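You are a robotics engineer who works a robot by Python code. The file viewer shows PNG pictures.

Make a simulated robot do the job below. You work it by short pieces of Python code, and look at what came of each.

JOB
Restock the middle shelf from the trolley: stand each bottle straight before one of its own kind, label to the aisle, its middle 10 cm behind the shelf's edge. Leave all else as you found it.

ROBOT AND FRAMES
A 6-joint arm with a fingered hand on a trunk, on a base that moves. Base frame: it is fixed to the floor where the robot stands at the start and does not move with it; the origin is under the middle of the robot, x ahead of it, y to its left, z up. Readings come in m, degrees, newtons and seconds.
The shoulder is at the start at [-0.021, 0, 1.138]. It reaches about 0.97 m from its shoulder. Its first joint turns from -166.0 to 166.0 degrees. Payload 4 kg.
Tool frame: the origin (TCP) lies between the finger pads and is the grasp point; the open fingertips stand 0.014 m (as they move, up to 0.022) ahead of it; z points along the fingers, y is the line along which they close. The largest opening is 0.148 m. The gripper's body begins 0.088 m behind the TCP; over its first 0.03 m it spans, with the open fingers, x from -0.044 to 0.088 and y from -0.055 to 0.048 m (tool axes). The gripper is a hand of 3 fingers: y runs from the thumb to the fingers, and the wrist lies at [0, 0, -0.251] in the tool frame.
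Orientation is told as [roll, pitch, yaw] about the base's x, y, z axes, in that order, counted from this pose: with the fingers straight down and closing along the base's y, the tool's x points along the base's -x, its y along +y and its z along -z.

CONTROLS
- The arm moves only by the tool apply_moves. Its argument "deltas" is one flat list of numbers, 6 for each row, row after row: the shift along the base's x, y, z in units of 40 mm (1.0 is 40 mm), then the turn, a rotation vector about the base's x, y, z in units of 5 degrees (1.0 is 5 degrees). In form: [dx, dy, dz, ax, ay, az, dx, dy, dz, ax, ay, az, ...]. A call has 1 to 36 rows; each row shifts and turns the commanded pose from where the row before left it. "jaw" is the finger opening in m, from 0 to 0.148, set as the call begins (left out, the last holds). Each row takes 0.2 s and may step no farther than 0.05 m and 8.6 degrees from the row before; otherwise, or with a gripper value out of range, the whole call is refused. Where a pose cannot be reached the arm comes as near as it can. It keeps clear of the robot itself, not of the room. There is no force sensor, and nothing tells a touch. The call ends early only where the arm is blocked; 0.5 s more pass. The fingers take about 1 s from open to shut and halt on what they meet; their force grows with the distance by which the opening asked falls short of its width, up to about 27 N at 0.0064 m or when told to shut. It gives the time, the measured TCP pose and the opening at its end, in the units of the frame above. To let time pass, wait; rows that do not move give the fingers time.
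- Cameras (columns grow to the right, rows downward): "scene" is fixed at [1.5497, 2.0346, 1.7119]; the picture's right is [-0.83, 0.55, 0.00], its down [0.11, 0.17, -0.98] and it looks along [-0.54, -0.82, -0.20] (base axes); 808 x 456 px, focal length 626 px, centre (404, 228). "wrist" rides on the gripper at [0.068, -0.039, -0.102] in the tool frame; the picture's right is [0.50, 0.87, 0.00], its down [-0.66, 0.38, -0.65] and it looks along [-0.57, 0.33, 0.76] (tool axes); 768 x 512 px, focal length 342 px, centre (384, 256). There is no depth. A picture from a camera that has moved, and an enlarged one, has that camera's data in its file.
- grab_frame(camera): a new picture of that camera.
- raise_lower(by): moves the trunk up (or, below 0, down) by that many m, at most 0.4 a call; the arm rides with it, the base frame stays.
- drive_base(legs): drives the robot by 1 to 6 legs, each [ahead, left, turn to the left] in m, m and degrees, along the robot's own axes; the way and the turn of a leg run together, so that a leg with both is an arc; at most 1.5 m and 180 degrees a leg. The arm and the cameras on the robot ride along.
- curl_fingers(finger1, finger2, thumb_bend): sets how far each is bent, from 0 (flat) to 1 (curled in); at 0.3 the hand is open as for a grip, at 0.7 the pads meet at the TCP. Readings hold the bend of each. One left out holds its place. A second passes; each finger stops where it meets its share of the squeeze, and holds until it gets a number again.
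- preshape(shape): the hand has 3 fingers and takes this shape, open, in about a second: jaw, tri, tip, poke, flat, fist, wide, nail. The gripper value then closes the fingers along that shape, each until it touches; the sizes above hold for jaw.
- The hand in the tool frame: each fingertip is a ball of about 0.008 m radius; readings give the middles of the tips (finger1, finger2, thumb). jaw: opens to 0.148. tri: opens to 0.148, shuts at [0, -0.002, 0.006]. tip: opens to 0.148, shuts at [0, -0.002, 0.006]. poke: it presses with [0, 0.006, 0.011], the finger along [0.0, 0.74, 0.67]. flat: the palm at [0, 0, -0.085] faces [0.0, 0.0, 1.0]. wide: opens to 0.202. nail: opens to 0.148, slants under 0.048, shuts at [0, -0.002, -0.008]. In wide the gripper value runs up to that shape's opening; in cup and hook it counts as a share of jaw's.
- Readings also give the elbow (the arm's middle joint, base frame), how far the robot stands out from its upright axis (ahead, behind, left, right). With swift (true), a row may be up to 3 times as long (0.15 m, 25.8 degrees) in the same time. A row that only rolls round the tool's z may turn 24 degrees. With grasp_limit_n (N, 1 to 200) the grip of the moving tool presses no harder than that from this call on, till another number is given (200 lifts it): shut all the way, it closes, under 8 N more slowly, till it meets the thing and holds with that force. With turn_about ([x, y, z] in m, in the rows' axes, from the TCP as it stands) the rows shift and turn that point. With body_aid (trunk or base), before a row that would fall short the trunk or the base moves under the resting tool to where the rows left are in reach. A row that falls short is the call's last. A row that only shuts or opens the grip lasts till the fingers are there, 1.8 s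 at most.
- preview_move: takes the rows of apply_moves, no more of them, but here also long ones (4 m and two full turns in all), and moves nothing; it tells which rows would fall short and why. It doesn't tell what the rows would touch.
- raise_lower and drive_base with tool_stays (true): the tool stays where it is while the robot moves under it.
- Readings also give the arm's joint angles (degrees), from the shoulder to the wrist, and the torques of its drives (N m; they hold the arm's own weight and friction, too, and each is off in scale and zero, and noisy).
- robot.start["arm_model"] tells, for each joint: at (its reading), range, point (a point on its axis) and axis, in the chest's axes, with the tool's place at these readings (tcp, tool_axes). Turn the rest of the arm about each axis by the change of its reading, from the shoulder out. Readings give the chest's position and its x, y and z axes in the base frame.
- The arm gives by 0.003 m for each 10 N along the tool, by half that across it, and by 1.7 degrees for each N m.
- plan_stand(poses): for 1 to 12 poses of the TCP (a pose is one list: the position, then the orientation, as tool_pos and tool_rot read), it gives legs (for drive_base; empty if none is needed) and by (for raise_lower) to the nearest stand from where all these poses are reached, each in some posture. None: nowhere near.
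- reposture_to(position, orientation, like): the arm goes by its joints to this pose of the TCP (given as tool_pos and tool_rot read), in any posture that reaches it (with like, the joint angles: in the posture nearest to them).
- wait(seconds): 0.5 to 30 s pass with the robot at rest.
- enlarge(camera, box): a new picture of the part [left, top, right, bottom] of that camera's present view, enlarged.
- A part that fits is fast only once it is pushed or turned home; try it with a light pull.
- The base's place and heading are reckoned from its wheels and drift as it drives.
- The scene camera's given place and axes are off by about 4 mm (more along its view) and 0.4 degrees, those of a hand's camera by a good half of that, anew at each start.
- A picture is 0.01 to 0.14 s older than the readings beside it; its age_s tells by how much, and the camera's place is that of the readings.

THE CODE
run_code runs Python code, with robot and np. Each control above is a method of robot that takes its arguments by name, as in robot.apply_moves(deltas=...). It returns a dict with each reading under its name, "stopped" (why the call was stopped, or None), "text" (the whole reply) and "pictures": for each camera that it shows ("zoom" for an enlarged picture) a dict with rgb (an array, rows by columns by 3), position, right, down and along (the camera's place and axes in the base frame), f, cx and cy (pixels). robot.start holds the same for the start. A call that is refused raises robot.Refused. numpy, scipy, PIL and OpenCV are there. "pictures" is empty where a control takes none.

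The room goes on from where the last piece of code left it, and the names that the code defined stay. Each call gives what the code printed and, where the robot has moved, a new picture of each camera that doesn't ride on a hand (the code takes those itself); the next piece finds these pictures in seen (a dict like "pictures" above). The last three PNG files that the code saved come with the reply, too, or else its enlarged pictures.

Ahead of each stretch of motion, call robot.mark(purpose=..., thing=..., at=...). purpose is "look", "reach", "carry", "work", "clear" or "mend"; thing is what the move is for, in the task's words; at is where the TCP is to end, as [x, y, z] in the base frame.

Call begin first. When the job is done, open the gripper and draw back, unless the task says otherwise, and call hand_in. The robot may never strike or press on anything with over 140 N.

Request:
begin()

```text
The code runs in /workdir/runs/start0.
clock: 0.0
tool_pos: [0.3697, 0.1803, 1.1911]
tool_rot: [-0.1, 0.0, 0.0]
finger_gap: 0.1479
shape: jaw
bend: [0.3, 0.3, 0.3]
fingertips: [[0.0714, 0.0412, 0.006], [-0.071, 0.0415, 0.0062], [0.0, -0.0819, 0.0065]]
joint angles: [-27.2, 1.6, 0.0, 98.9, -3.3, 73.4, -62.1]
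joint torques: [-0.67, -12.97, -0.32, -7.28, -0.06, -0.03, -0.04]
elbow: [0.0659, 0.0244, 1.5046]
trunk travel left (down, up): [-0.286, 0.031]
robot x, y, heading: [0.0008, -0.0048, -0.1]
stands out: [0.453, 0.269, 0.313, 0.26]
chest position: [-0.0504, -0.0005, 1.1412]
chest axes: [[0.9929, 0.0, -0.1193], [0.0, 1.0, 0.0], [0.1193, 0.0, 0.9929]]
at 0 s; pictures: scene
```

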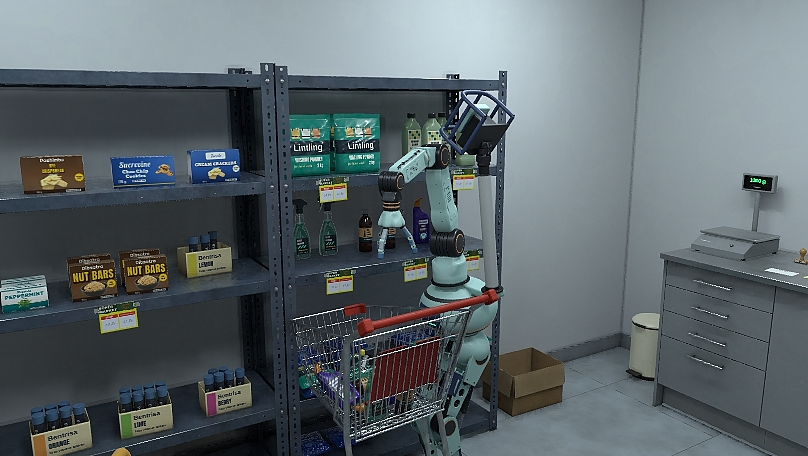

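```python
import numpy as np, cv2
from PIL import Image
print(robot.start.keys())
print(robot.start['arm_model'])
print(robot.start['text'])
r=robot.grab_frame(camera='wrist')
p=r['pictures']['wrist']; print({k:v for k,v in p.items() if k!='rgb'})
Image.fromarray(p['rgb']).save('w0.png')
r=robot.enlarge(camera='scene',box=[270,170,510,305])
Image.fromarray(r['pictures']['zoom']['rgb']).save('z0.png')
print({k:v for k,v in r['pictures']['zoom'].items() if k!='rgb'})
r=robot.enlarge(camera='scene',box=[270,290,510,450])
Image.fromarray(r['pictures']['zoom']['rgb']).save('z1.png')
```

```text
dict_keys(['stopped', 'text', 'clock', 'tool_pos', 'tool_rot', 'finger_gap', 'shape', 'bend', 'fingertips', 'joint angles', 'joint torques', 'elbow', 'trunk travel left (down, up)', 'robot x, y, heading', 'stands out', 'chest position', 'chest axes', 'pictures', 'arm_model'])
{'at': [-27.17, 1.64, 0.0, 98.9, -3.27, 73.37, -62.06], 'range': [[-164.0, 164.0], [-84.0, 118.0], [0.0, 0.0], [2.0, 147.0], [-164.0, 164.0], [-115.0, 115.0], [-172.0, 172.0]], 'point': [[0.03, 0.0, -0.1675], [0.03, 0.0, 0.0], [0.0329, 0.0015, 0.1123], [0.0733, 0.0222, 0.3732], [0.1762, 0.0751, 0.3903], [0.3818, 0.1805, 0.3474], [0.3902, 0.1805, 0.2779]], 'axis': [[0.0, 0.0, -1.0], [-0.4566, 0.8897, 0.0], [0.0, 0.0, 0.0], [-0.4566, 0.8897, 0.0], [0.8747, 0.4489, -0.1828], [-0.4651, 0.8835, -0.0562], [0.1198, 0.0, -0.9928]], 'slides': [False, False, False, False, False, False, False], 'tcp': [0.4118, 0.1805, 0.0985], 'tool_axes': [[-0.9928, 0.0001, -0.1198], [0.0001, 1.0, 0.0], [0.1198, 0.0, -0.9928]]}
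clock: 0.0
tool_pos: [0.3697, 0.1803, 1.1911]
tool_rot: [-0.1, 0.0, 0.0]
finger_gap: 0.1479
shape: jaw
bend: [0.3, 0.3, 0.3]
fingertips: [[0.0714, 0.0412, 0.006], [-0.071, 0.0415, 0.0062], [0.0, -0.0819, 0.0065]]
joint angles: [-27.2, 1.6, 0.0, 98.9, -3.3, 73.4, -62.1]
joint torques: [-0.67, -12.97, -0.32, -7.28, -0.06, -0.03, -0.04]
elbow: [0.0659, 0.0244, 1.5046]
trunk travel left (down, up): [-0.286, 0.031]
robot x, y, heading: [0.0008, -0.0048, -0.1]
stands out: [0.453, 0.269, 0.313, 0.26]
chest position: [-0.0504, -0.0005, 1.1412]
chest axes: [[0.9929, 0.0, -0.1193], [0.0, 1.0, 0.0], [0.1193, 0.0, 0.9929]]
{'position': array([0.3006, 0.142 , 1.2926]), 'right': array([-5.012e-01,  8.654e-01,  2.000e-04]), 'down': array([0.6545, 0.379 , 0.6542]), 'along': array([ 0.566 ,  0.328 , -0.7563]), 'f': 341.7, 'cx': 384.0, 'cy': 256.0, 'age_s': 0.093}
{'position': array([1.5497, 2.0346, 1.7119]), 'right': array([-0.8332,  0.5529,  0.    ]), 'down': array([ 0.1104,  0.1663, -0.9799]), 'along': array([-0.5418, -0.8165, -0.1996]), 'f': 2109.0, 'cx': 451.1, 'cy': 196.0, 'age_s': 0.084}
at 0 s; pictures: w0.png, z0.png, z1.png
```

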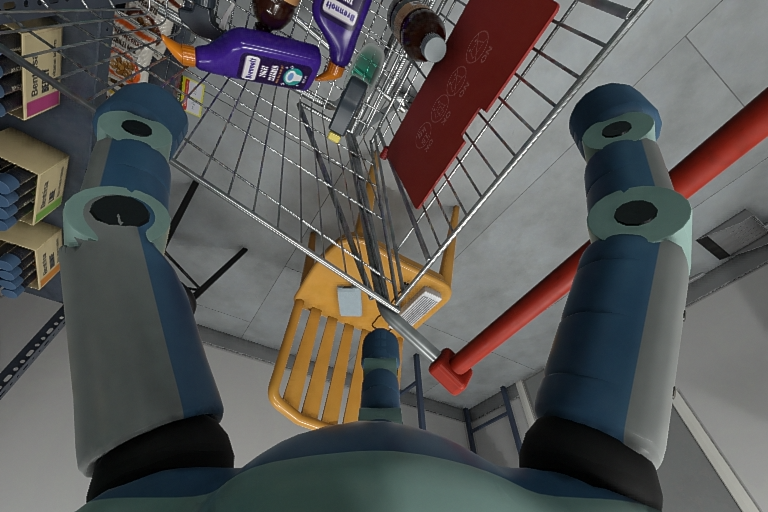

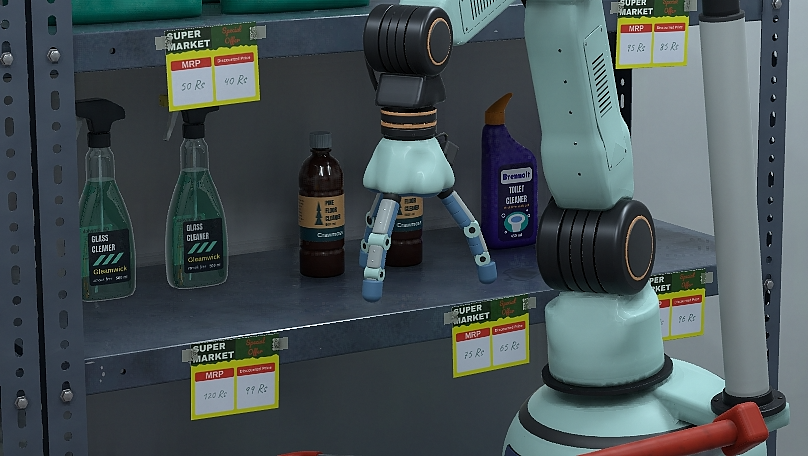

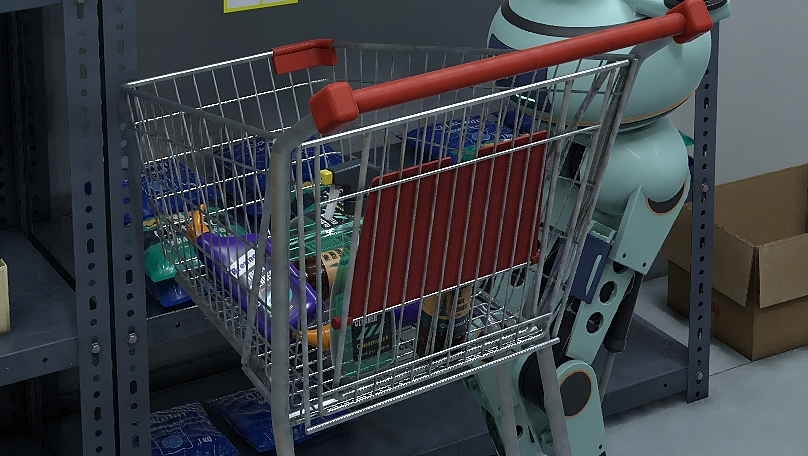

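```python
def zoom(cam,box,name):
    r=robot.enlarge(camera=cam,box=box); p=r['pictures']['zoom']; Image.fromarray(p['rgb']).save(name); return p
W0=p
S0=robot.start['pictures']['scene']
za=zoom('wrist',[130,0,490,240],'za.png')
zb=zoom('scene',[290,340,430,420],'zb.png')
zc=zoom('scene',[400,180,520,280],'zc.png')
```

```text
at 0 s; pictures: za.png, zb.png, zc.png
```

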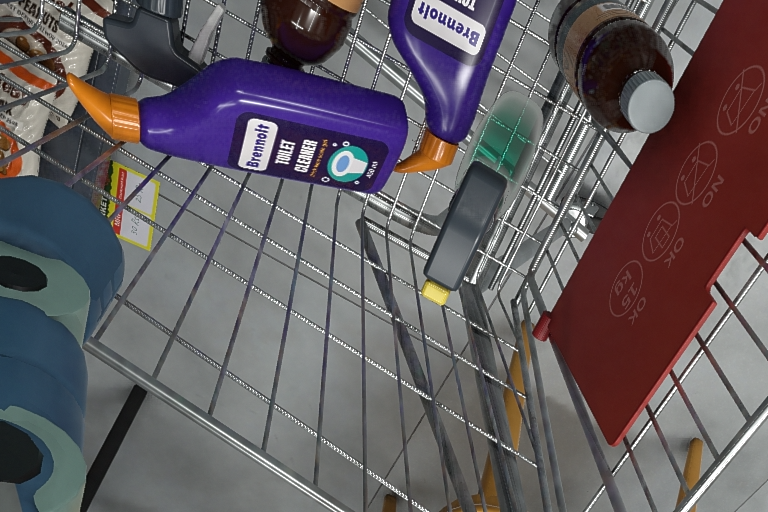

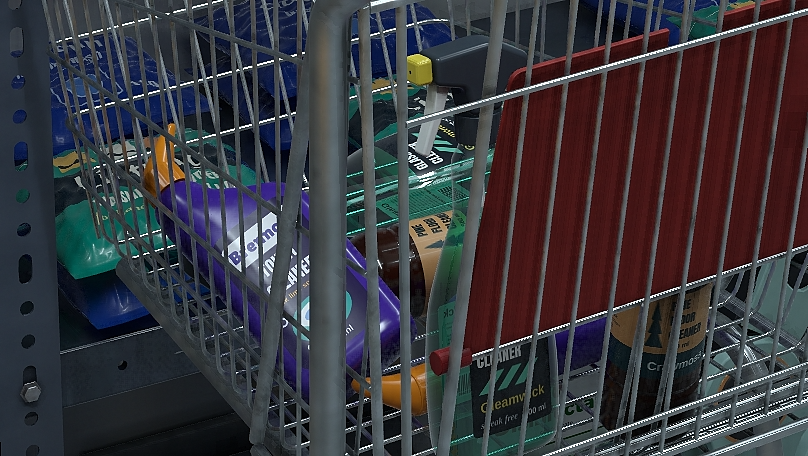

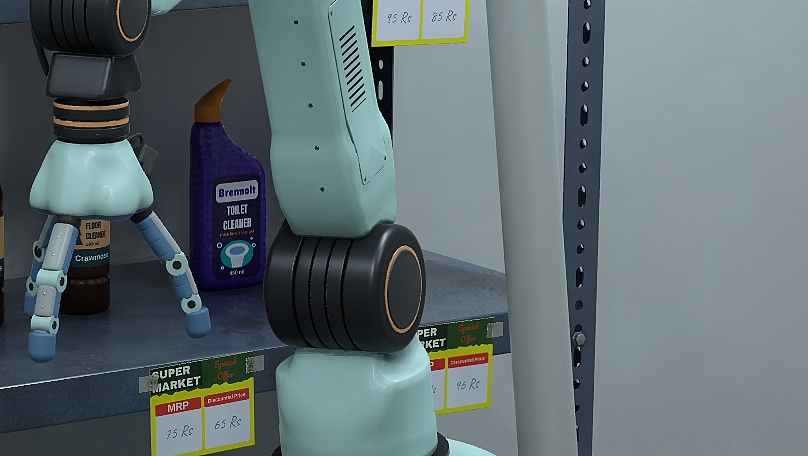

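```python
def ray(p,u,v):
    d=p['along']+p['right']*(u-p['cx'])/p['f']+p['down']*(v-p['cy'])/p['f']
    return np.array(p['position'],float), d/np.linalg.norm(d)
def tri(*obs):
    A=np.zeros((3,3));b=np.zeros(3);R=[]
    for p,u,v in obs:
        o,d=ray(p,u,v);M=np.eye(3)-np.outer(d,d);A+=M;b+=M@o;R.append((o,M))
    x=np.linalg.solve(A,b)
    return x.round(4),[round(float(np.linalg.norm(M@(x-o))),4) for o,M in R]
def onz(p,u,v,z):
    o,d=ray(p,u,v);return (o+d*(z-o[2])/d[2]).round(4)
def onax(p,u,v,ax,val):
    o,d=ray(p,u,v);return (o+d*(val-o[ax])/d[ax]).round(4)
def proj(p,X):
    X=np.array(X,float)-p['position'];z=X@p['along']
    return np.stack([p['cx']+p['f']*(X@p['right'])/z,p['cy']+p['f']*(X@p['down'])/z],-1)
z0=robot.enlarge(camera='scene',box=[270,170,510,305])['pictures']['zoom']
z1=robot.enlarge(camera='scene',box=[270,290,510,450])['pictures']['zoom']
print('nozzle',tri((za,436,292),(zb,418,68)))
print('tip1',tri((za,70,77),(zb,171,128)))
print('tip2',tri((za,397,168),(zb,355,385)))
print('handle end',tri((W0,450,372),(z1,333,105)))
print('rim corner far-left',tri((W0,172,160),(z1,124,87)))
print('rim corner near',tri((W0,397,309),(z1,285,145)))
print('flap pin',tri((za,541,328),(zb,440,361)))
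print('flap corner',tri((za,613,443),(zb,514,75)))
for uv in [(497,428),(298,456),(493,430)]:
    print(onz(S0,*uv,0))
```

```text
nozzle (array([0.4972, 0.1759, 0.8206]), [0.0004, 0.0004])
tip1 (array([ 0.5397, -0.1007,  0.6899]), [0.0013, 0.0013])
tip2 (array([0.5129, 0.1154, 0.5806]), [0.0004, 0.0004])
handle end (array([0.6403, 0.4482, 1.0303]), [0.0002, 0.0002])
rim corner far-left (array([ 0.6465, -0.0244,  0.8829]), [0.0412, 0.0412])
rim corner near (array([0.6443, 0.3576, 0.9529]), [0.0066, 0.0066])
flap pin (array([0.5417, 0.2797, 0.676 ]), [0.0011, 0.0011])
flap corner (array([0.5125, 0.3205, 0.8699]), [0.0005, 0.0005])
[-0.5557 -0.2413  0.    ]
[ 0.4399 -0.5798  0.    ]
[-0.5241 -0.2375  0.    ]
at 0 s; pictures: 008_zoom.png, 009_zoom.png
```

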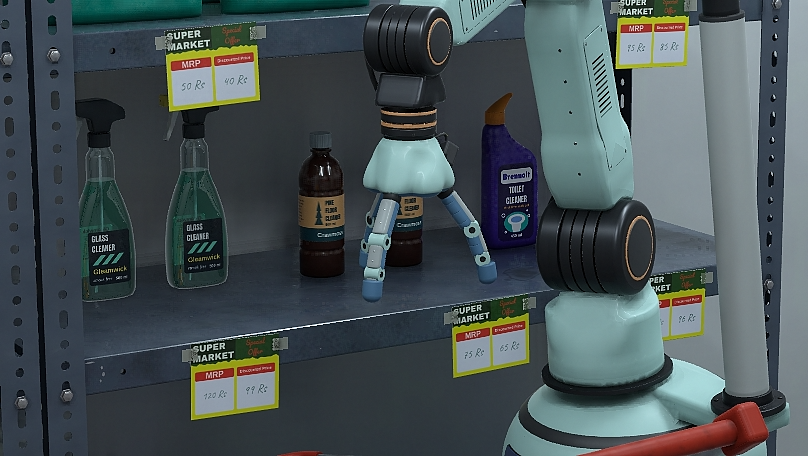

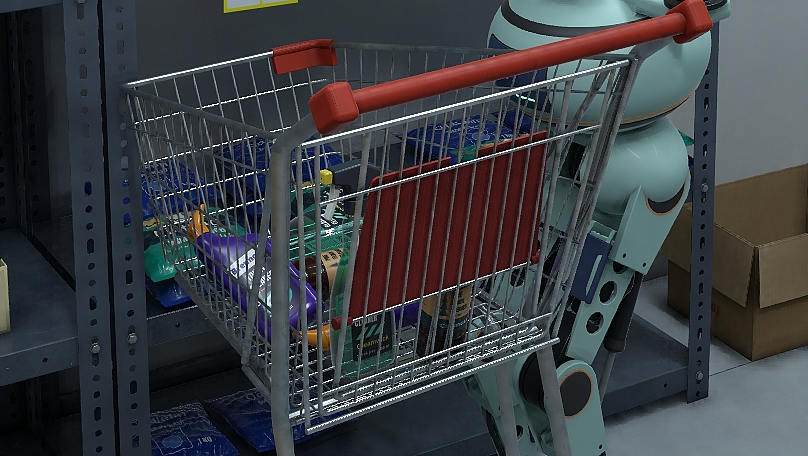

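```python
zd=zoom('wrist',[0,0,210,140],'zd.png')
ze=zoom('scene',[180,345,330,456],'ze.png')
zf=zoom('scene',[440,370,570,450],'zf.png')
```

```text
at 0 s; pictures: zd.png, ze.png, zf.png
```

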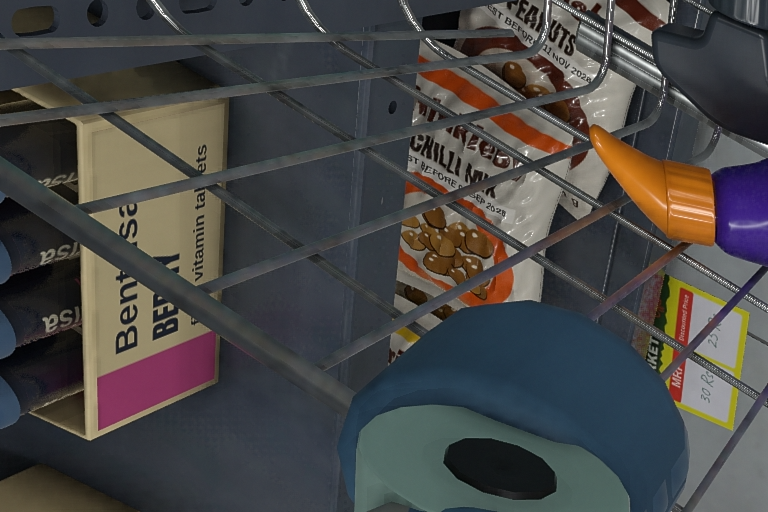

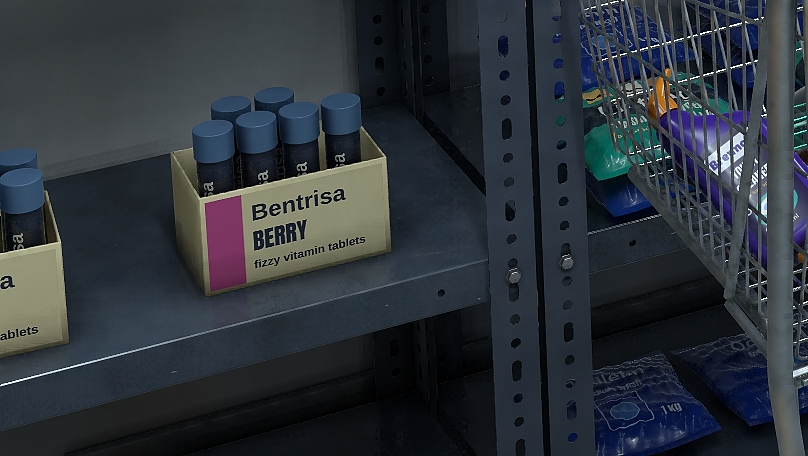

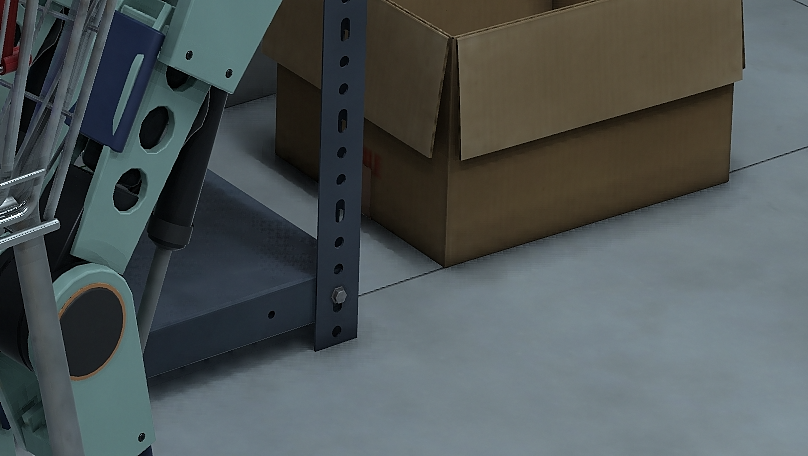

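```python
print('berry bl',tri((zd,218,383),(ze,209,295)))
print('berry br',tri((zd,228,98),(ze,392,254)))
print('berry tl',tri((zd,90,439),(ze,199,196)))
print('berry tr',tri((zd,80,119),(ze,386,157)))
print('hole',tri((zd,392,107),(ze,441,293)))
print('post foot',onz(zf,315,351,0),onz(zf,357,338,0))
def linedir(p,a,b):
    n=np.cross(ray(p,*a)[1],ray(p,*b)[1]);d=np.cross(n,[0,0,1]);d/=np.linalg.norm(d);return d,np.degrees(np.arctan2(d[1],d[0]))
print(linedir(ze,(0,385),(488,258)))
print(linedir(z0,(85,363),(715,262)))
print(linedir(zf,(150,376),(315,324)))
print(linedir(zf,(357,296),(808,147)))
```

```text
berry bl (array([ 0.9128, -0.3961,  0.4355]), [0.0039, 0.0039])
berry br (array([ 0.7273, -0.3869,  0.4315]), [0.0053, 0.0053])
berry tl (array([ 0.9142, -0.3979,  0.5409]), [0.0019, 0.0019])
berry tr (array([ 0.7252, -0.3895,  0.5367]), [0.0026, 0.0026])
hole (array([ 0.6986, -0.3207,  0.4064]), [0.0025, 0.0025])
post foot [-0.4974 -0.2359  0.    ] [-0.5455 -0.232   0.    ]
(array([ 0.9991987, -0.0400244,  0.       ]), np.float64(-2.293841647919204))
(array([ 0.99988037, -0.01546787,  0.        ]), np.float64(-0.8862792675915825))
(array([ 0.99771372, -0.06758198,  0.        ]), np.float64(-3.8751159465703675))
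(array([ 0.99895961, -0.04560371,  0.        ]), np.float64(-2.6138064076458267))
at 0 s; pictures: none, as the robot has not moved
```

```python
from scipy.spatial.transform import Rotation as Rot
R0=np.diag([-1.,1,-1])
def rpy2R(rpy): return Rot.from_euler('xyz',rpy,degrees=True).as_matrix()@R0
def R2rpy(R): return Rot.from_matrix(R@R0.T).as_euler('xyz',degrees=True)
st=robot.start
Rt=rpy2R(st['tool_rot']);Pt=np.array(st['tool_pos'])
tips=Pt+np.array(st['fingertips'])@Rt.T
zg=zoom('scene',[360,195,440,265],'zg.png')
print(tips,proj(zg,tips),proj(zg,Pt+Rt@[0,0,-0.251]),proj(zg,Pt+Rt@[0,0,-0.088]))
print('handle other end',onz(z1,693,20,1.03))
for nm,uv in dict(frontL=(124,87),frontR=(333,43),backR=(633,57),backL=(280,143)).items():
    print(nm,[onz(z1,*uv,z) for z in (0.86,0.9,0.95)])
def onplane(p,u,v,P,n):
    o,d=ray(p,u,v);return (o+d*((np.array(P)-o)@n)/(d@n)).round(4)
a=np.radians(-2.3);n=np.array([-np.sin(a),np.cos(a),0]);P=[0.70,-0.32,0]
for nm,(pp,uv) in dict(midL=(z0,(85,363)),midR=(z0,(715,262)),upLb=(z0,(75,72)),upLt=(z0,(75,38)),foot=(zf,(336,345))).items():
    print(nm,onplane(pp,*uv,P,n))
```

```text
[[0.2983     0.22148947 1.1850281 ]
 [0.4407     0.22178912 1.18482758]
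 [0.3697     0.09838878 1.18474295]] [[502.56699364 353.10438878]
 [283.97796924 387.79487564]
 [276.80983687 327.82831625]] [ 352.76266217 -107.09857117] [353.60755802 188.55168928]
handle other end [0.1177 0.436  1.03  ]
frontL [array([ 0.619 , -0.1698,  0.86  ]), array([ 0.6627, -0.0663,  0.9   ]), array([0.7173, 0.0631, 0.95  ])]
frontR [array([ 0.282 , -0.1747,  0.86  ]), array([ 0.3415, -0.071 ,  0.9   ]), array([0.4159, 0.0587, 0.95  ])]
backR [array([-0.0498,  0.1218,  0.86  ]), array([0.0253, 0.2116, 0.9   ]), array([0.1192, 0.3239, 0.95  ])]
backL [array([0.5378, 0.1324, 0.86  ]), array([0.5853, 0.2218, 0.9   ]), array([0.6447, 0.3334, 0.95  ])]
midL [ 0.5356 -0.3134  0.9882]
midR [-0.4492 -0.2738  0.9956]
upLb [ 0.535  -0.3134  1.3514]
upLt [ 0.5334 -0.3133  1.3925]
foot [-0.554  -0.2696 -0.0275]
at 0 s; pictures: zg.png
```

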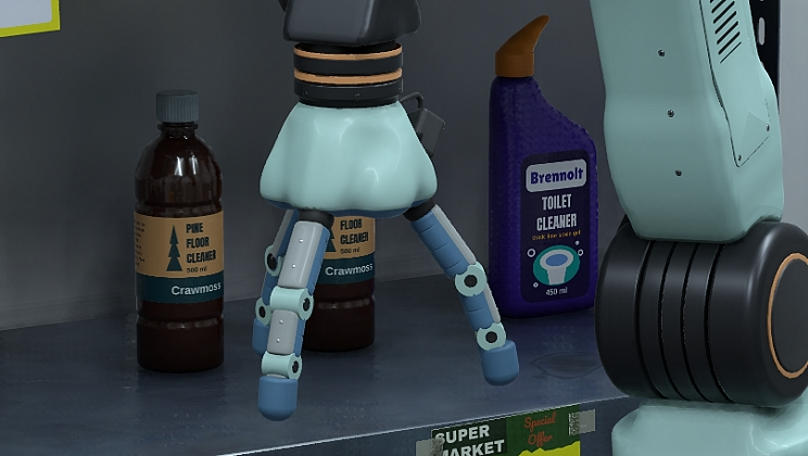

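```python
from scipy.spatial.transform import Slerp
from scipy.optimize import least_squares
from scipy.interpolate import CubicSpline, PchipInterpolator
np.set_printoptions(precision=4,suppress=True,linewidth=160)
AM=robot.start['arm_model']
Q0=np.array(AM['at']);AP=np.array(AM['point']);AA=np.array(AM['axis']);RNG=np.array(AM['range'])
cur=dict(robot.start)
def chest(s=None):
    s=s or cur
    return np.array(s['chest position']),np.array(s['chest axes']).T
def fk(q,ch=None):
    cp,cR=ch or chest()
    R=np.eye(3);t=np.zeros(3);pts=[]
    for i in range(7):
        pts.append(R@AP[i]+t)
        if i==2: continue
        Ri=Rot.from_rotvec(AA[i]/np.linalg.norm(AA[i])*np.radians(q[i]-Q0[i])).as_matrix()
        t=t+R@(AP[i]-Ri@AP[i]);R=R@Ri
    tcp=R@np.array(AM['tcp'])+t
    return cp+cR@tcp,cR@R@np.array(AM['tool_axes']).T,cp+np.array(pts)@cR.T
IDX=[0,1,3,4,5,6]
def ik(P,R,q0,ch=None):
    def f(x):
        q=np.zeros(7);q[IDX]=x;p,r,_=fk(q,ch)
        return np.r_[(p-P)*1000,Rot.from_matrix(r@R.T).as_rotvec()*300]
    x0=np.clip(np.array(q0,float)[IDX],RNG[IDX,0]+.01,RNG[IDX,1]-.01)
    s=least_squares(f,x0,bounds=(RNG[IDX,0],RNG[IDX,1]),xtol=1e-5,ftol=1e-6,max_nfev=60)
    q=np.zeros(7);q[IDX]=s.x
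    return q,np.linalg.norm(s.fun)
print(fk(Q0))
def pose(s=None):
    s=s or cur
    return np.array(s['tool_pos']),rpy2R(s['tool_rot'])
def upd(r):
    global cur
    for k,v in r.items():
        if k not in('pictures',): cur[k]=v
    return r
def show(r=None):
    r=r or cur
    print('stopped',r.get('stopped'),'| pos',r['tool_pos'],'rot',r['tool_rot'],'gap',r['finger_gap'],'bend',r['bend'],'q',r['joint angles'],'base',r['robot x, y, heading'],'t',r['clock'])
def path(wps,start=None,vmax=0.04,wmax=7.0,ease=True):
    "smooth path through waypoints [(P,R)], returns list of poses (rows)"
    P0,Rr0=start or pose()
    Ps=[P0]+[np.array(w[0],float) for w in wps];Rs=[Rr0]+[w[1] for w in wps]
    s=[0]
    for i in range(1,len(Ps)):
        ang=np.degrees(Rot.from_matrix(Rs[i]@Rs[i-1].T).magnitude())
        s.append(s[-1]+max(np.linalg.norm(Ps[i]-Ps[i-1])/vmax,ang/wmax,1e-3))
    s=np.array(s);f=PchipInterpolator(s,np.array(Ps));sl=Slerp(s,Rot.from_matrix(np.array(Rs)))
    ss=np.linspace(0,s[-1],600);pp=f(ss);rr=sl(ss)
    dl=np.maximum(np.linalg.norm(np.diff(pp,axis=0),axis=1)/vmax,np.degrees((rr[1:]*rr[:-1].inv()).magnitude())/wmax)+1e-9
    L=np.r_[0,np.cumsum(dl)]
    n=int(np.ceil(L[-1]+(1.0 if ease else 0)));n=max(n,1)
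    w=np.ones(n)
    if ease and n>2: w[0]=0.6;w[-1]=0.4
    tt=np.cumsum(w)/w.sum()*L[-1]
    si=np.clip(np.interp(tt,L,ss),0,s[-1])
    return [(f(x),sl(x).as_matrix()) for x in si]
def rows(ps,start=None):
    P,R=start or pose();out=[]
    for p,r in ps:
        out.append(np.r_[(p-P)/0.04,np.degrees(Rot.from_matrix(r@R.T).as_rotvec())/5]);P,R=p,r
    return np.array(out)
def prev(ps):
    d=rows(ps)
    r=robot.preview_move(deltas=[float(x) for x in d[:36].ravel()]);print(len(d),'rows:',r['text'][:600])
def run(ps,**kw):
    d=rows(ps)
    for i in range(0,len(d),36):
        r=upd(robot.apply_moves(deltas=[float(x) for x in d[i:i+36].ravel()],**kw))
        if r['stopped']: break
    show(r);return r
def wrist(name=None):
    p=robot.grab_frame(camera='wrist')['pictures']['wrist']
    if name: Image.fromarray(p['rgb']).save(name)
    return p
CAMT=np.array([0.068,-0.039,-0.102])
Rl=Rot.from_rotvec(np.radians(22)*np.array([-0.5,0.866,0])).as_matrix()@R0
Pl=np.array([0.34,0.0,1.17])-Rl@CAMT
print(Pl,R2rpy(Rl),ik(Pl,Rl,Q0))
ps=path([(Pl,Rl)]);prev(ps)
```

```text
(array([0.3702, 0.18  , 1.1899]), array([[-1.    ,  0.0001,  0.0005],
       [ 0.0001,  1.    ,  0.    ],
       [-0.0005, -0.    , -1.    ]]), array([[-0.0406, -0.0005,  0.9713],
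       [-0.0206, -0.0005,  1.1376],
       [-0.0043,  0.001 ,  1.2488],
       [ 0.0669,  0.0217,  1.503 ],
       [ 0.1711,  0.0746,  1.5077],
       [ 0.3701,  0.18  ,  1.4406],
       [ 0.3702,  0.18  ,  1.3706]]))
[0.37   0.017  1.0461] [-11.4208  18.9298  -1.9101] (array([ -8.1327,  16.6238,   0.    , 105.5406,  -9.4141,  71.8913, -77.1753]), np.float64(1.507596354941591e-13))
7 rows: every row is in reach
fingertips at the last pose, as now bent (base frame): [[0.3, 0.059, 1.054], [0.434, 0.054, 1.008], [0.371, -0.064, 1.054]]
at 0 s; pictures: scene
```

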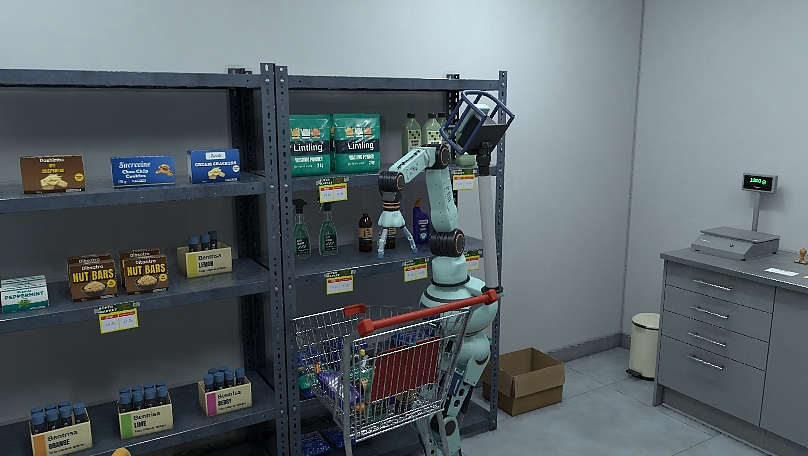

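```python
robot.mark(purpose='look',thing='bottles in the trolley',at=[float(x) for x in Pl])
r=run(ps)
W1=wrist('w1.png')
w1a=zoom('wrist',[170,0,620,300],'w1a.png')
```

```text
stopped None | pos [0.3704, 0.0173, 1.0449] rot [-11.2, 18.8, -2.0] gap 0.1479 bend [0.3, 0.3, 0.3] q [-7.9, 16.7, 0.0, 105.7, -9.2, 71.5, -77.3] base [0.0008, -0.0048, -0.1] t 1.9
at 2 s; pictures: scene, w1.png, w1a.png
```

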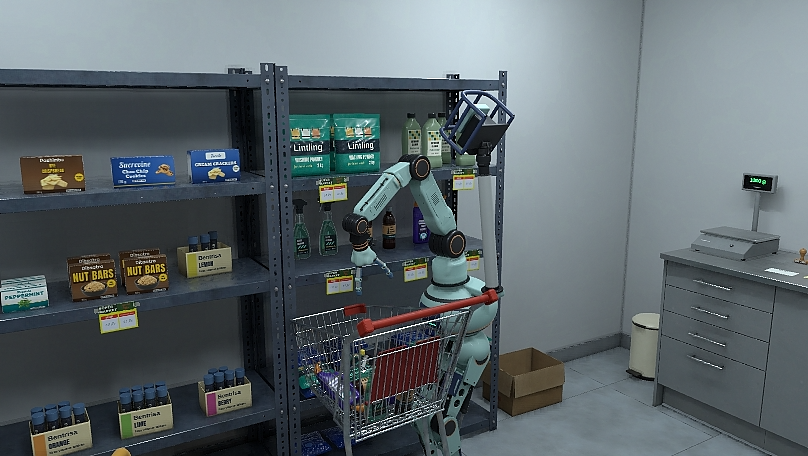

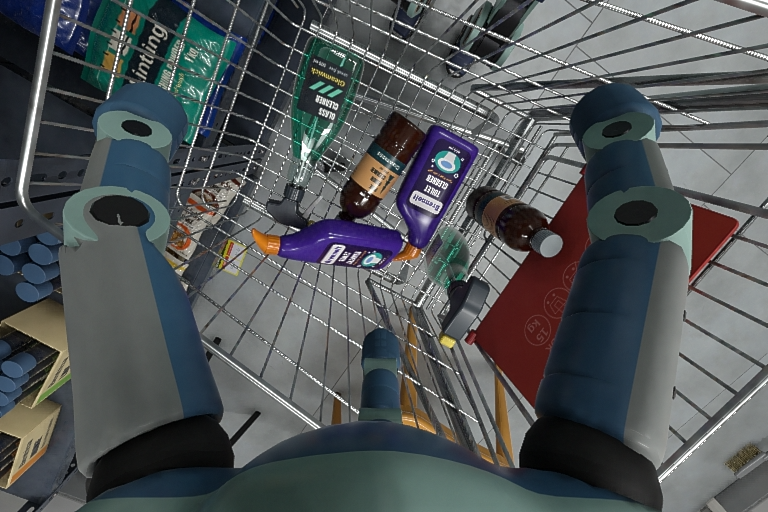

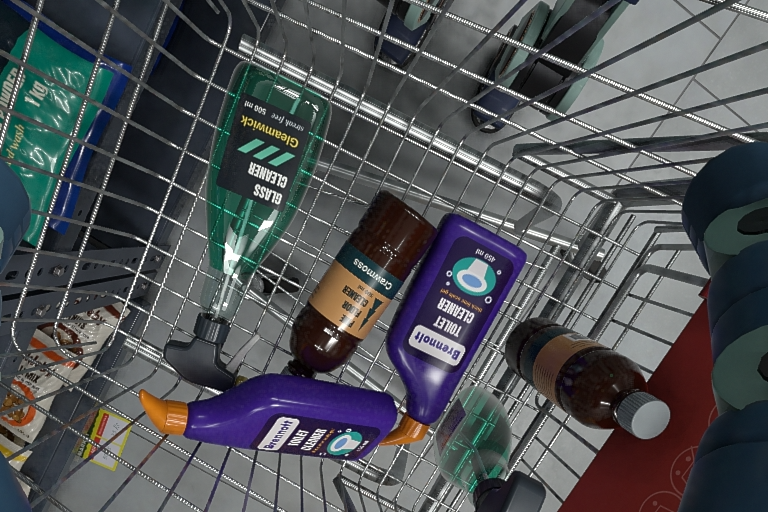

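```python
w1b=zoom('wrist',[240,20,465,170],'w1b.png')
w1c=zoom('wrist',[235,150,445,290],'w1c.png')
w1d=zoom('wrist',[380,170,650,360],'w1d.png')
print({k:v for k,v in W1.items() if k!='rgb'})
```

```text
{'position': array([ 0.3385, -0.0011,  1.1686]), 'right': array([-0.4964,  0.8681,  0.0021]), 'down': array([0.8214, 0.4688, 0.3248]), 'along': array([ 0.281 ,  0.163 , -0.9458]), 'f': 341.7, 'cx': 384.0, 'cy': 256.0, 'age_s': 0.106}
at 2 s; pictures: w1b.png, w1c.png, w1d.png
```

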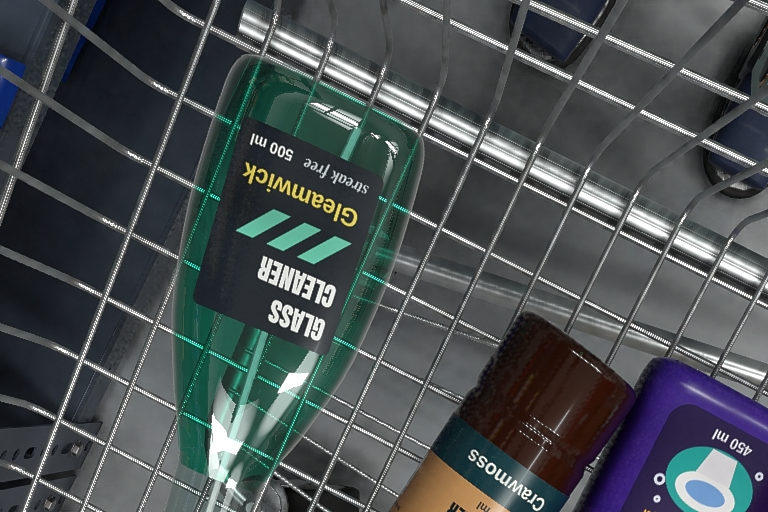

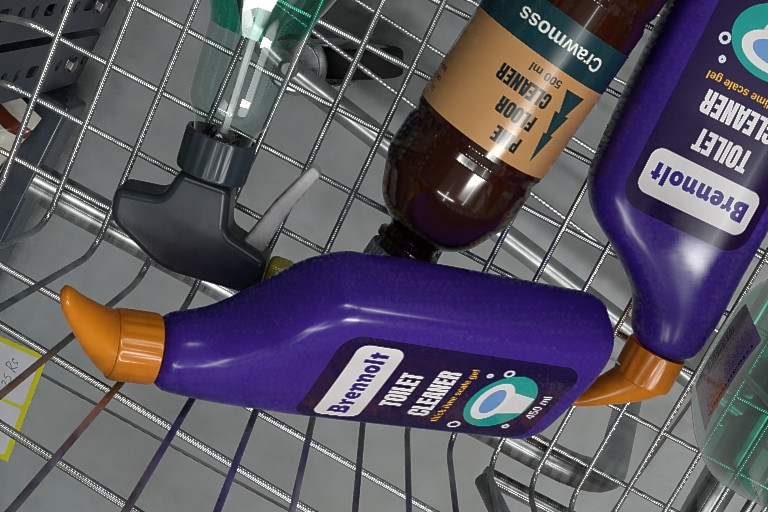

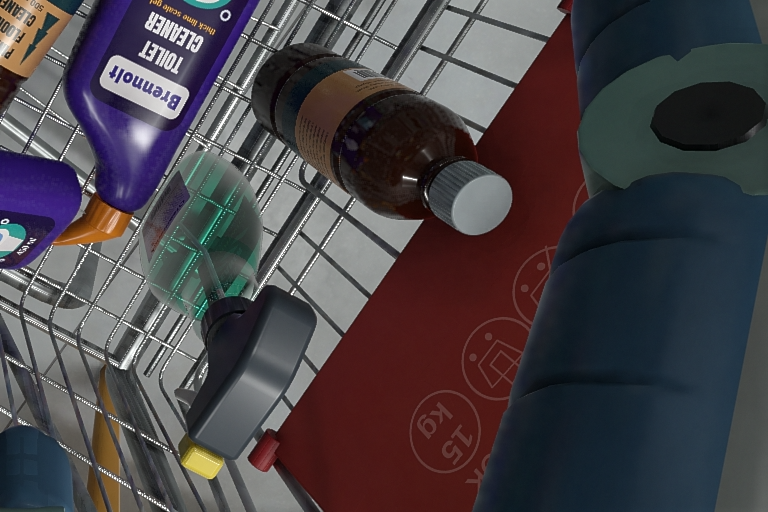

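```python
print('S1 nozzle',tri((za,436,292),(zb,418,68),(w1d,202,459)))
print('S1 head rear top',tri((za,490,167),(w1d,293,294)))
print('T1 tip',tri((za,70,77),(zb,171,128),(w1c,67,290)))
print('T1 logo B',tri((za,254,165),(w1c,332,408)))
print('T1 emblem',tri((za,347,163),(w1c,497,399)))
print('T2 tip',tri((za,397,168),(zb,355,385),(w1c,578,402)))
print('T2 logo B',tri((za,474,37),(w1c,738,213)))
print('P1 cap top',tri((za,650,103),(w1d,481,203)))
print('P2 text',tri((zb,445,226),(w1c,515,140)))
print('S2 GLASS',tri((zb,432,150),(w1b,296,319)))
print('S2 head rear',tri((za,106,35),(w1c,115,205)))
print('flap pin',tri((za,541,328),(zb,440,361),(w1d,262,458)))
def topview(p,z,name=None,x0=0.1,x1=0.7,y0=-0.35,y1=0.45,s=1300):
    # image: right = -y ... up = +x
    ys=y1-np.arange(int((y1-y0)*s))/s; xs=x1-np.arange(int((x1-x0)*s))/s
    Y,X=np.meshgrid(ys,xs);Pp=np.stack([X,Y,np.full_like(X,z)],-1)
    uv=proj(p,Pp).astype(np.float32)
    im=cv2.remap(np.ascontiguousarray(p['rgb']),uv[...,0]-0.5,uv[...,1]-0.5,cv2.INTER_CUBIC)
    for x in np.arange(np.ceil(x0*20)/20,x1,0.05):
        v=int((x1-x)*s);cv2.line(im,(0,v),(15,v),(255,255,0),1);cv2.putText(im,'%.2f'%x,(16,v+4),0,0.4,(255,255,0),1)
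        for y in np.arange(np.ceil(y0*20)/20,y1,0.05):
            cv2.circle(im,(int((y1-y)*s),v),2,(255,255,0),-1)
    for y in np.arange(np.ceil(y0*20)/20,y1,0.05):
        u=int((y1-y)*s);cv2.putText(im,'%.2f'%y,(u-15,12),0,0.4,(255,255,0),1)
    if name: Image.fromarray(im).save(name)
    return im
topview(w1a,0.60,'top.png');
```

```text
S1 nozzle (array([0.4968, 0.1759, 0.8204]), [0.0008, 0.0001, 0.0007])
S1 head rear top (array([0.416 , 0.1727, 0.8055]), [0.0007, 0.0007])
T1 tip (array([ 0.5394, -0.1017,  0.6894]), [0.0015, 0.0013, 0.0009])
T1 logo B (array([0.5592, 0.0122, 0.6199]), [0.0003, 0.0003])
T1 emblem (array([0.5212, 0.0783, 0.6095]), [0.0004, 0.0004])
T2 tip (array([0.5125, 0.1166, 0.5812]), [0.001, 0.0014, 0.002])
T2 logo B (array([0.3898, 0.1321, 0.5984]), [0.0002, 0.0002])
P1 cap top (array([0.3442, 0.2474, 0.7543]), [0.0002, 0.0002])
P2 text (array([0.4017, 0.0288, 0.6311]), [0.007, 0.007])
S2 GLASS (array([ 0.3442, -0.0863,  0.6307]), [0.006, 0.006])
S2 head rear (array([ 0.5319, -0.1189,  0.5955]), [0.002, 0.002])
flap pin (array([0.5419, 0.2802, 0.6764]), [0.0013, 0.0012, 0.0007])
at 2 s; pictures: top.png
```

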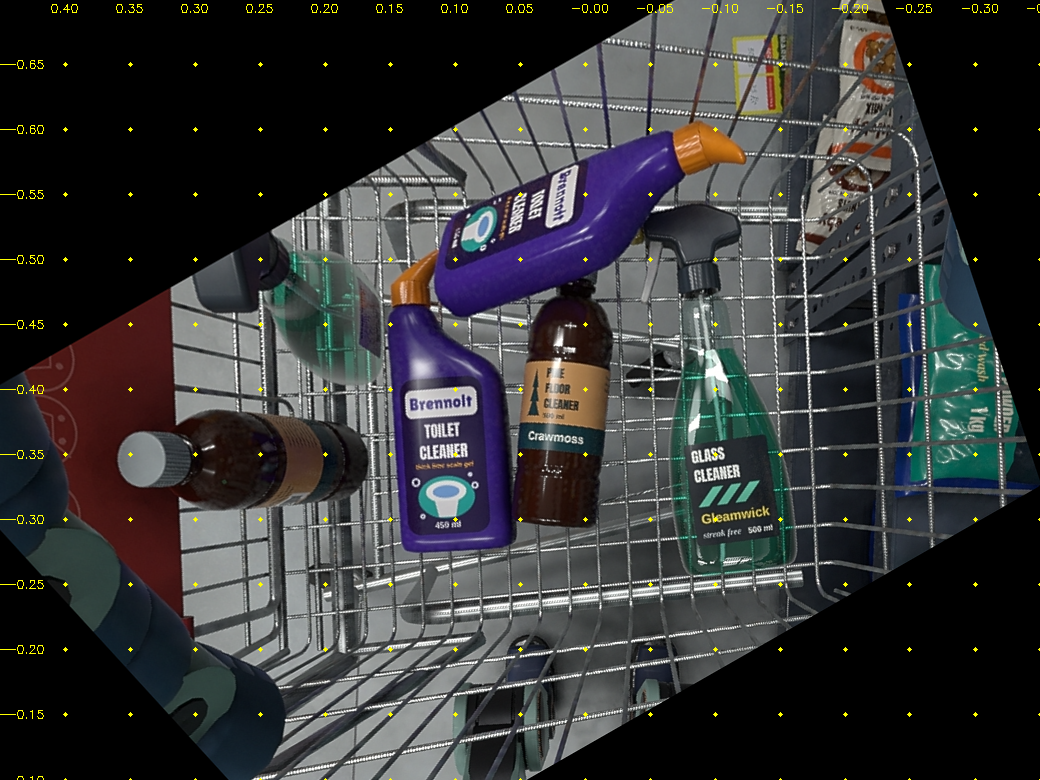

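```python
w1e=zoom('wrist',[0,0,330,260],'w1e.png')
s1a=zoom('scene',[280,180,400,290],'s1a.png')
s1b=zoom('scene',[340,345,440,430],'s1b.png')
```

```text
at 2 s; pictures: w1e.png, s1a.png, s1b.png
```

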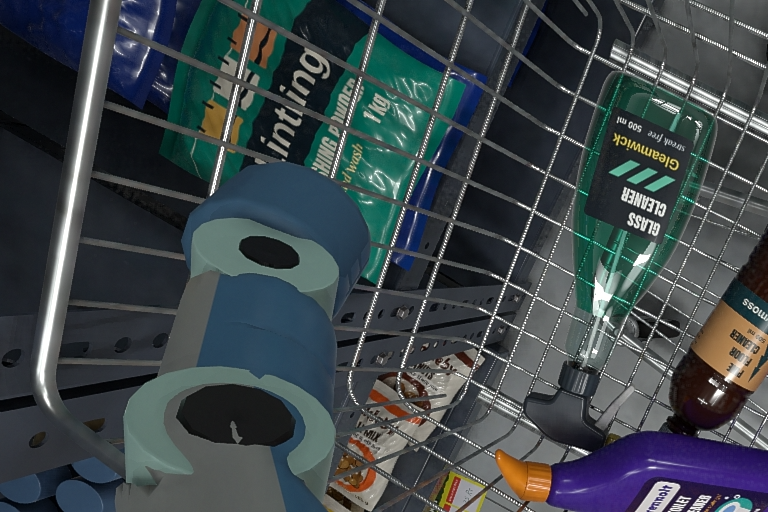

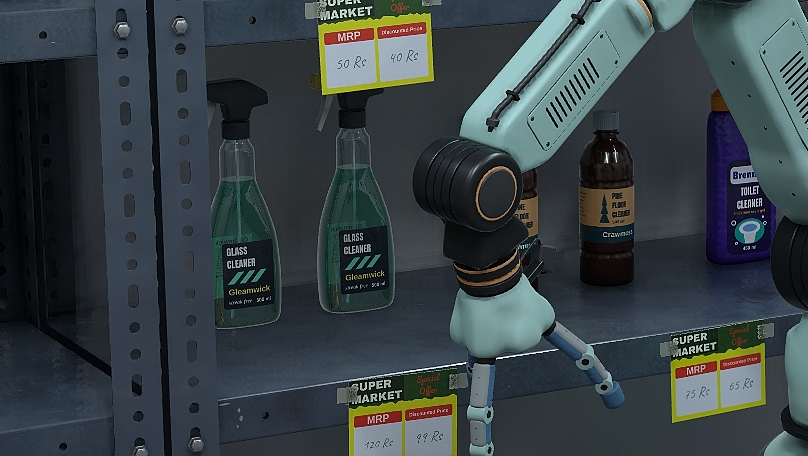

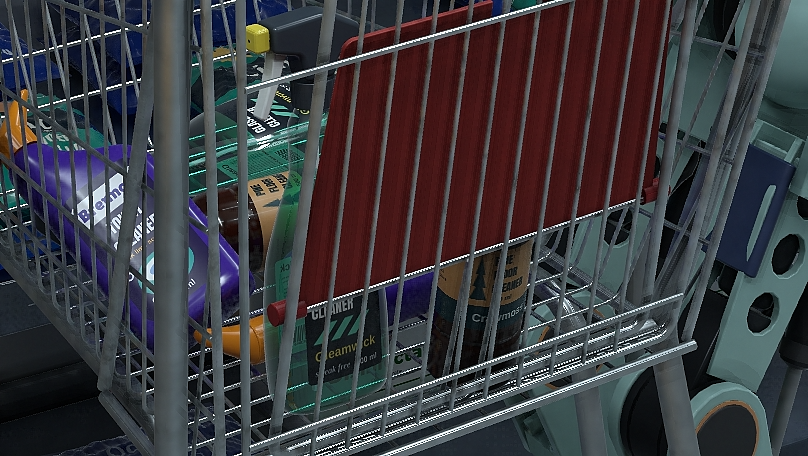

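```python
zz=zoom('wrist',[170,100,260,160],'zz.png')
print('rim corner',tri((w1e,45,395),(z1,124,87)))
print('hole',tri((w1e,426,241),(ze,632,243)))
print('bolt',tri((w1e,510,300),(ze,567,262)),tri((w1e,497,333),(ze,514,275)))
for nm,uv in dict(g1=(243,318),g2=(357,304),p2=(607,276),t1=(740,256)).items():
    print(nm,onz(s1a,*uv,0.995))
print('p1',onz(zg,181,360,0.995), 'p1 top',onax(zg,177,94,1,-0.52))
```

```text
rim corner (array([ 0.5712, -0.2888,  0.8172]), [0.0035, 0.0035])
hole (array([ 0.4833, -0.3198,  0.4   ]), [0.001, 0.001])
bolt (array([ 0.5371, -0.2467,  0.4099]), [0.0504, 0.0504]) (array([ 0.5859, -0.2526,  0.4023]), [0.0584, 0.0584])
g1 [ 0.377  -0.6032  0.995 ]
g2 [ 0.2397 -0.5914  0.995 ]
p2 [-0.0761 -0.5515  0.995 ]
t1 [-0.2727 -0.5521  0.995 ]
p1 [ 0.0603 -0.5476  0.995 ] p1 top [ 0.0768 -0.52    1.2028]
at 2 s; pictures: zz.png
```

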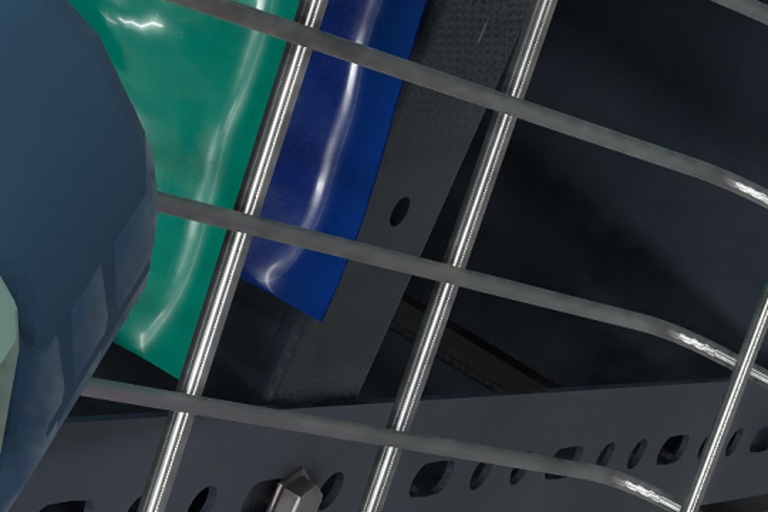

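```python
sg=zoom('scene',[305,200,355,262],'sg.png')
sp=zoom('scene',[375,205,435,255],'sp.png')
sq=zoom('scene',[365,380,425,425],'sq.png')
print(sg['f'],sp['f'],sq['f'],sg['rgb'].shape)
```

```text
4607.3 5713.0 6347.8 (456, 808, 3)
at 2 s; pictures: sg.png, sp.png, sq.png
```

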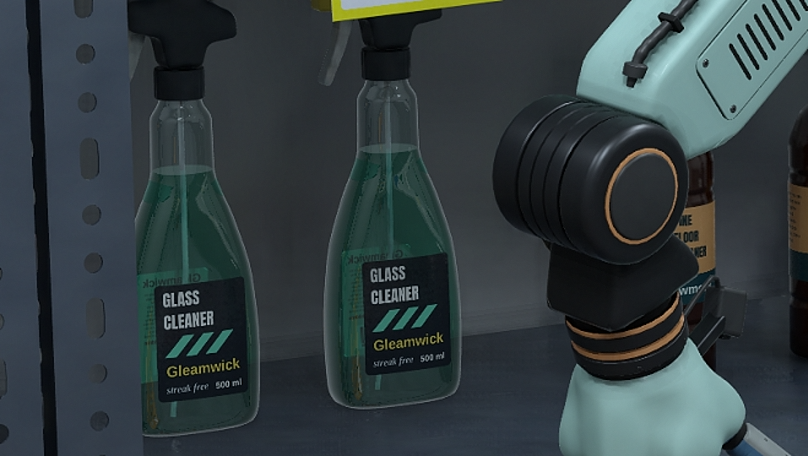

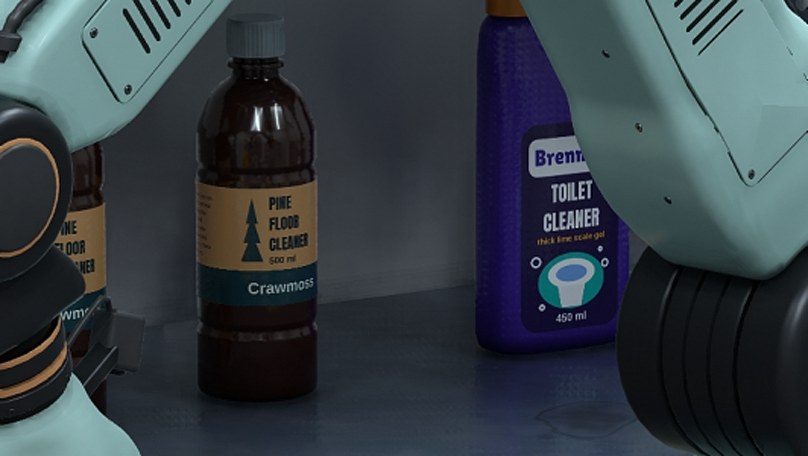

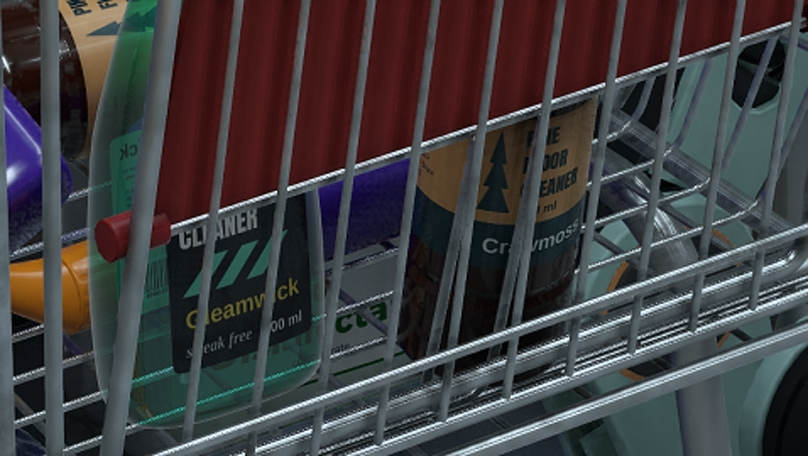

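```python
w1f=zoom('wrist',[455,175,575,265],'w1f.png')
w1g=zoom('wrist',[395,220,545,355],'w1g.png')
```

```text
at 2 s; pictures: w1f.png, w1g.png
```

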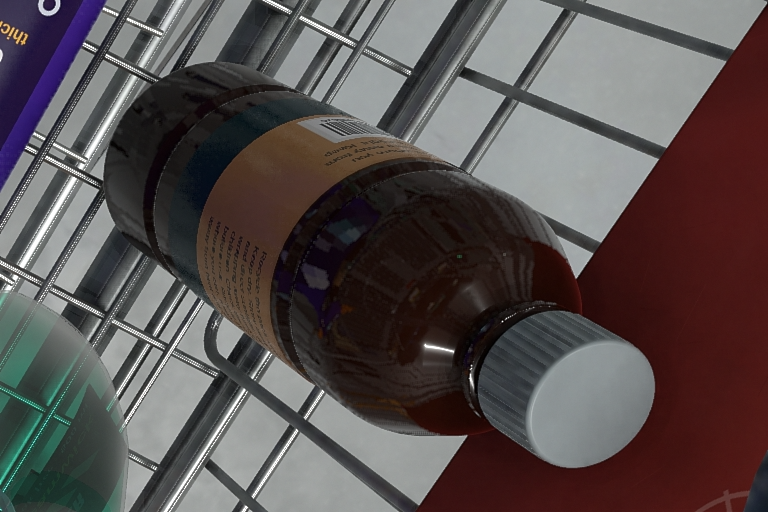

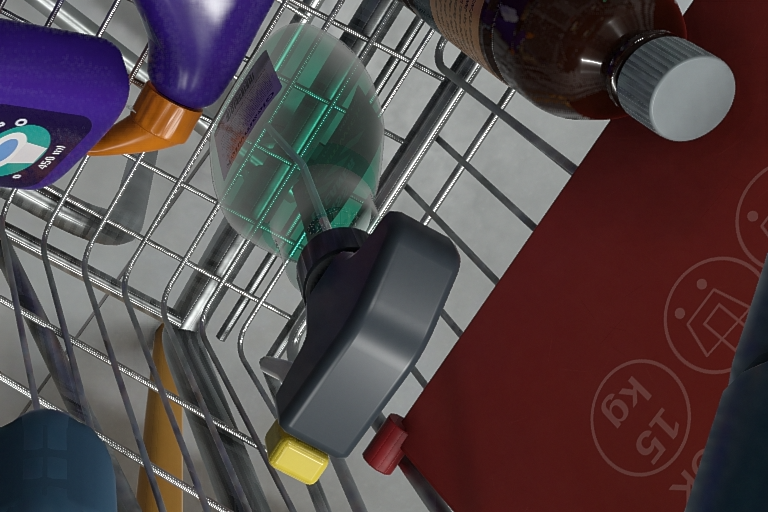

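```python
# bottle frame: u = up the axis, n = label normal, w = u x n ... (viewer's right when facing the label)
# rings: (height, centre w, half width, half thickness, exponent)
PINE=[(0.002,0,.028,.028,2),(0.01,0,.031,.031,2),(0.05,0,.031,.031,2),(0.11,0,.031,.031,2),(0.14,0,.031,.031,2),(0.16,0,.025,.025,2),(0.174,0,.013,.013,2),(0.181,0,.015,.015,2),(0.201,0,.015,.015,2)]
SPRAY=[(0.002,0,.039,.022,2.4),(0.012,0,.043,.025,2.4),(0.07,0,.046,.027,2.4),(0.10,0,.042,.026,2.4),(0.135,0,.031,.022,2.2),(0.165,0,.02,.018,2),(0.205,0,.017,.017,2),(0.212,0,.015,.015,2),(0.23,0,.015,.015,2),(0.25,-.004,.04,.013,4),(0.272,-.012,.03,.013,4)]
TOIL=[(0.002,0,.038,.019,4),(0.01,0,.0415,.022,4),(0.07,0,.0415,.022,4),(0.135,0,.0415,.022,4),(0.16,-.014,.0275,.02,3),(0.187,-.024,.017,.017,2),(0.19,-.024,.014,.014,2),(0.208,-.024,.014,.014,2),(0.232,-.004,.004,.004,2)]
def bframe(u,n):
    u=np.array(u,float);u/=np.linalg.norm(u);n=np.array(n,float);n-=u*(n@u);n/=np.linalg.norm(n)
    return np.stack([np.cross(u,n),n,u],1)   # columns w,n,u  (left-handed order ok)
def rings(model,B,F,m=28):
    t=np.linspace(0,2*np.pi,m+1);out=[]
    for h,c,a,b,e in model:
        w=c+a*np.sign(np.cos(t))*np.abs(np.cos(t))**(2/e);n=b*np.sign(np.sin(t))*np.abs(np.sin(t))**(2/e)
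        out.append(np.array(B)+np.stack([w,n,np.full_like(w,h)],1)@F.T)
    return out
def overlay(p,items,name=None,col=(255,255,0),im=None):
    im=np.ascontiguousarray(p['rgb']).copy() if im is None else im
    for L in items:
        L=np.atleast_2d(L)
        if ((L-p['position'])@p['along']).min()<0.01: continue
        uv=proj(p,L)-0.5
        if len(L)==1: cv2.circle(im,tuple(int(x) for x in uv[0]),3,col,-1)
        else: cv2.polylines(im,[np.round(uv*8).astype(np.int32)],False,col,1,cv2.LINE_AA,3)
    if name: Image.fromarray(im).save(name)
    return im
def stack(ims,name,vert=True):
    if vert:
        w=max(i.shape[1] for i in ims);ims=[np.pad(i,((0,0),(0,w-i.shape[1]),(0,0))) for i in ims]
    else:
        h=max(i.shape[0] for i in ims);ims=[np.pad(i,((0,h-i.shape[0]),(0,0),(0,0))) for i in ims]
    Image.fromarray(np.concatenate(ims,0 if vert else 1)).save(name)
top=np.array([0.3442,0.2474,0.7543]);u=np.array([0,0.17,1]);u/=np.linalg.norm(u)
BP1=(top-0.201*u,bframe(u,[0,1,0]))
BS1=(np.array([0.452,0.185,0.55]),bframe([0,-0.04,1],[0,1,0]))
it=rings(PINE,*BP1)+rings(SPRAY,*BS1)
stack([overlay(w1d,it),overlay(za,it)],'o1.png');overlay(s1b,it,'o2.png')
print(BP1[0])
```

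```text
[0.3442 0.2137 0.5561]
at 2 s; pictures: o1.png, o2.png
```

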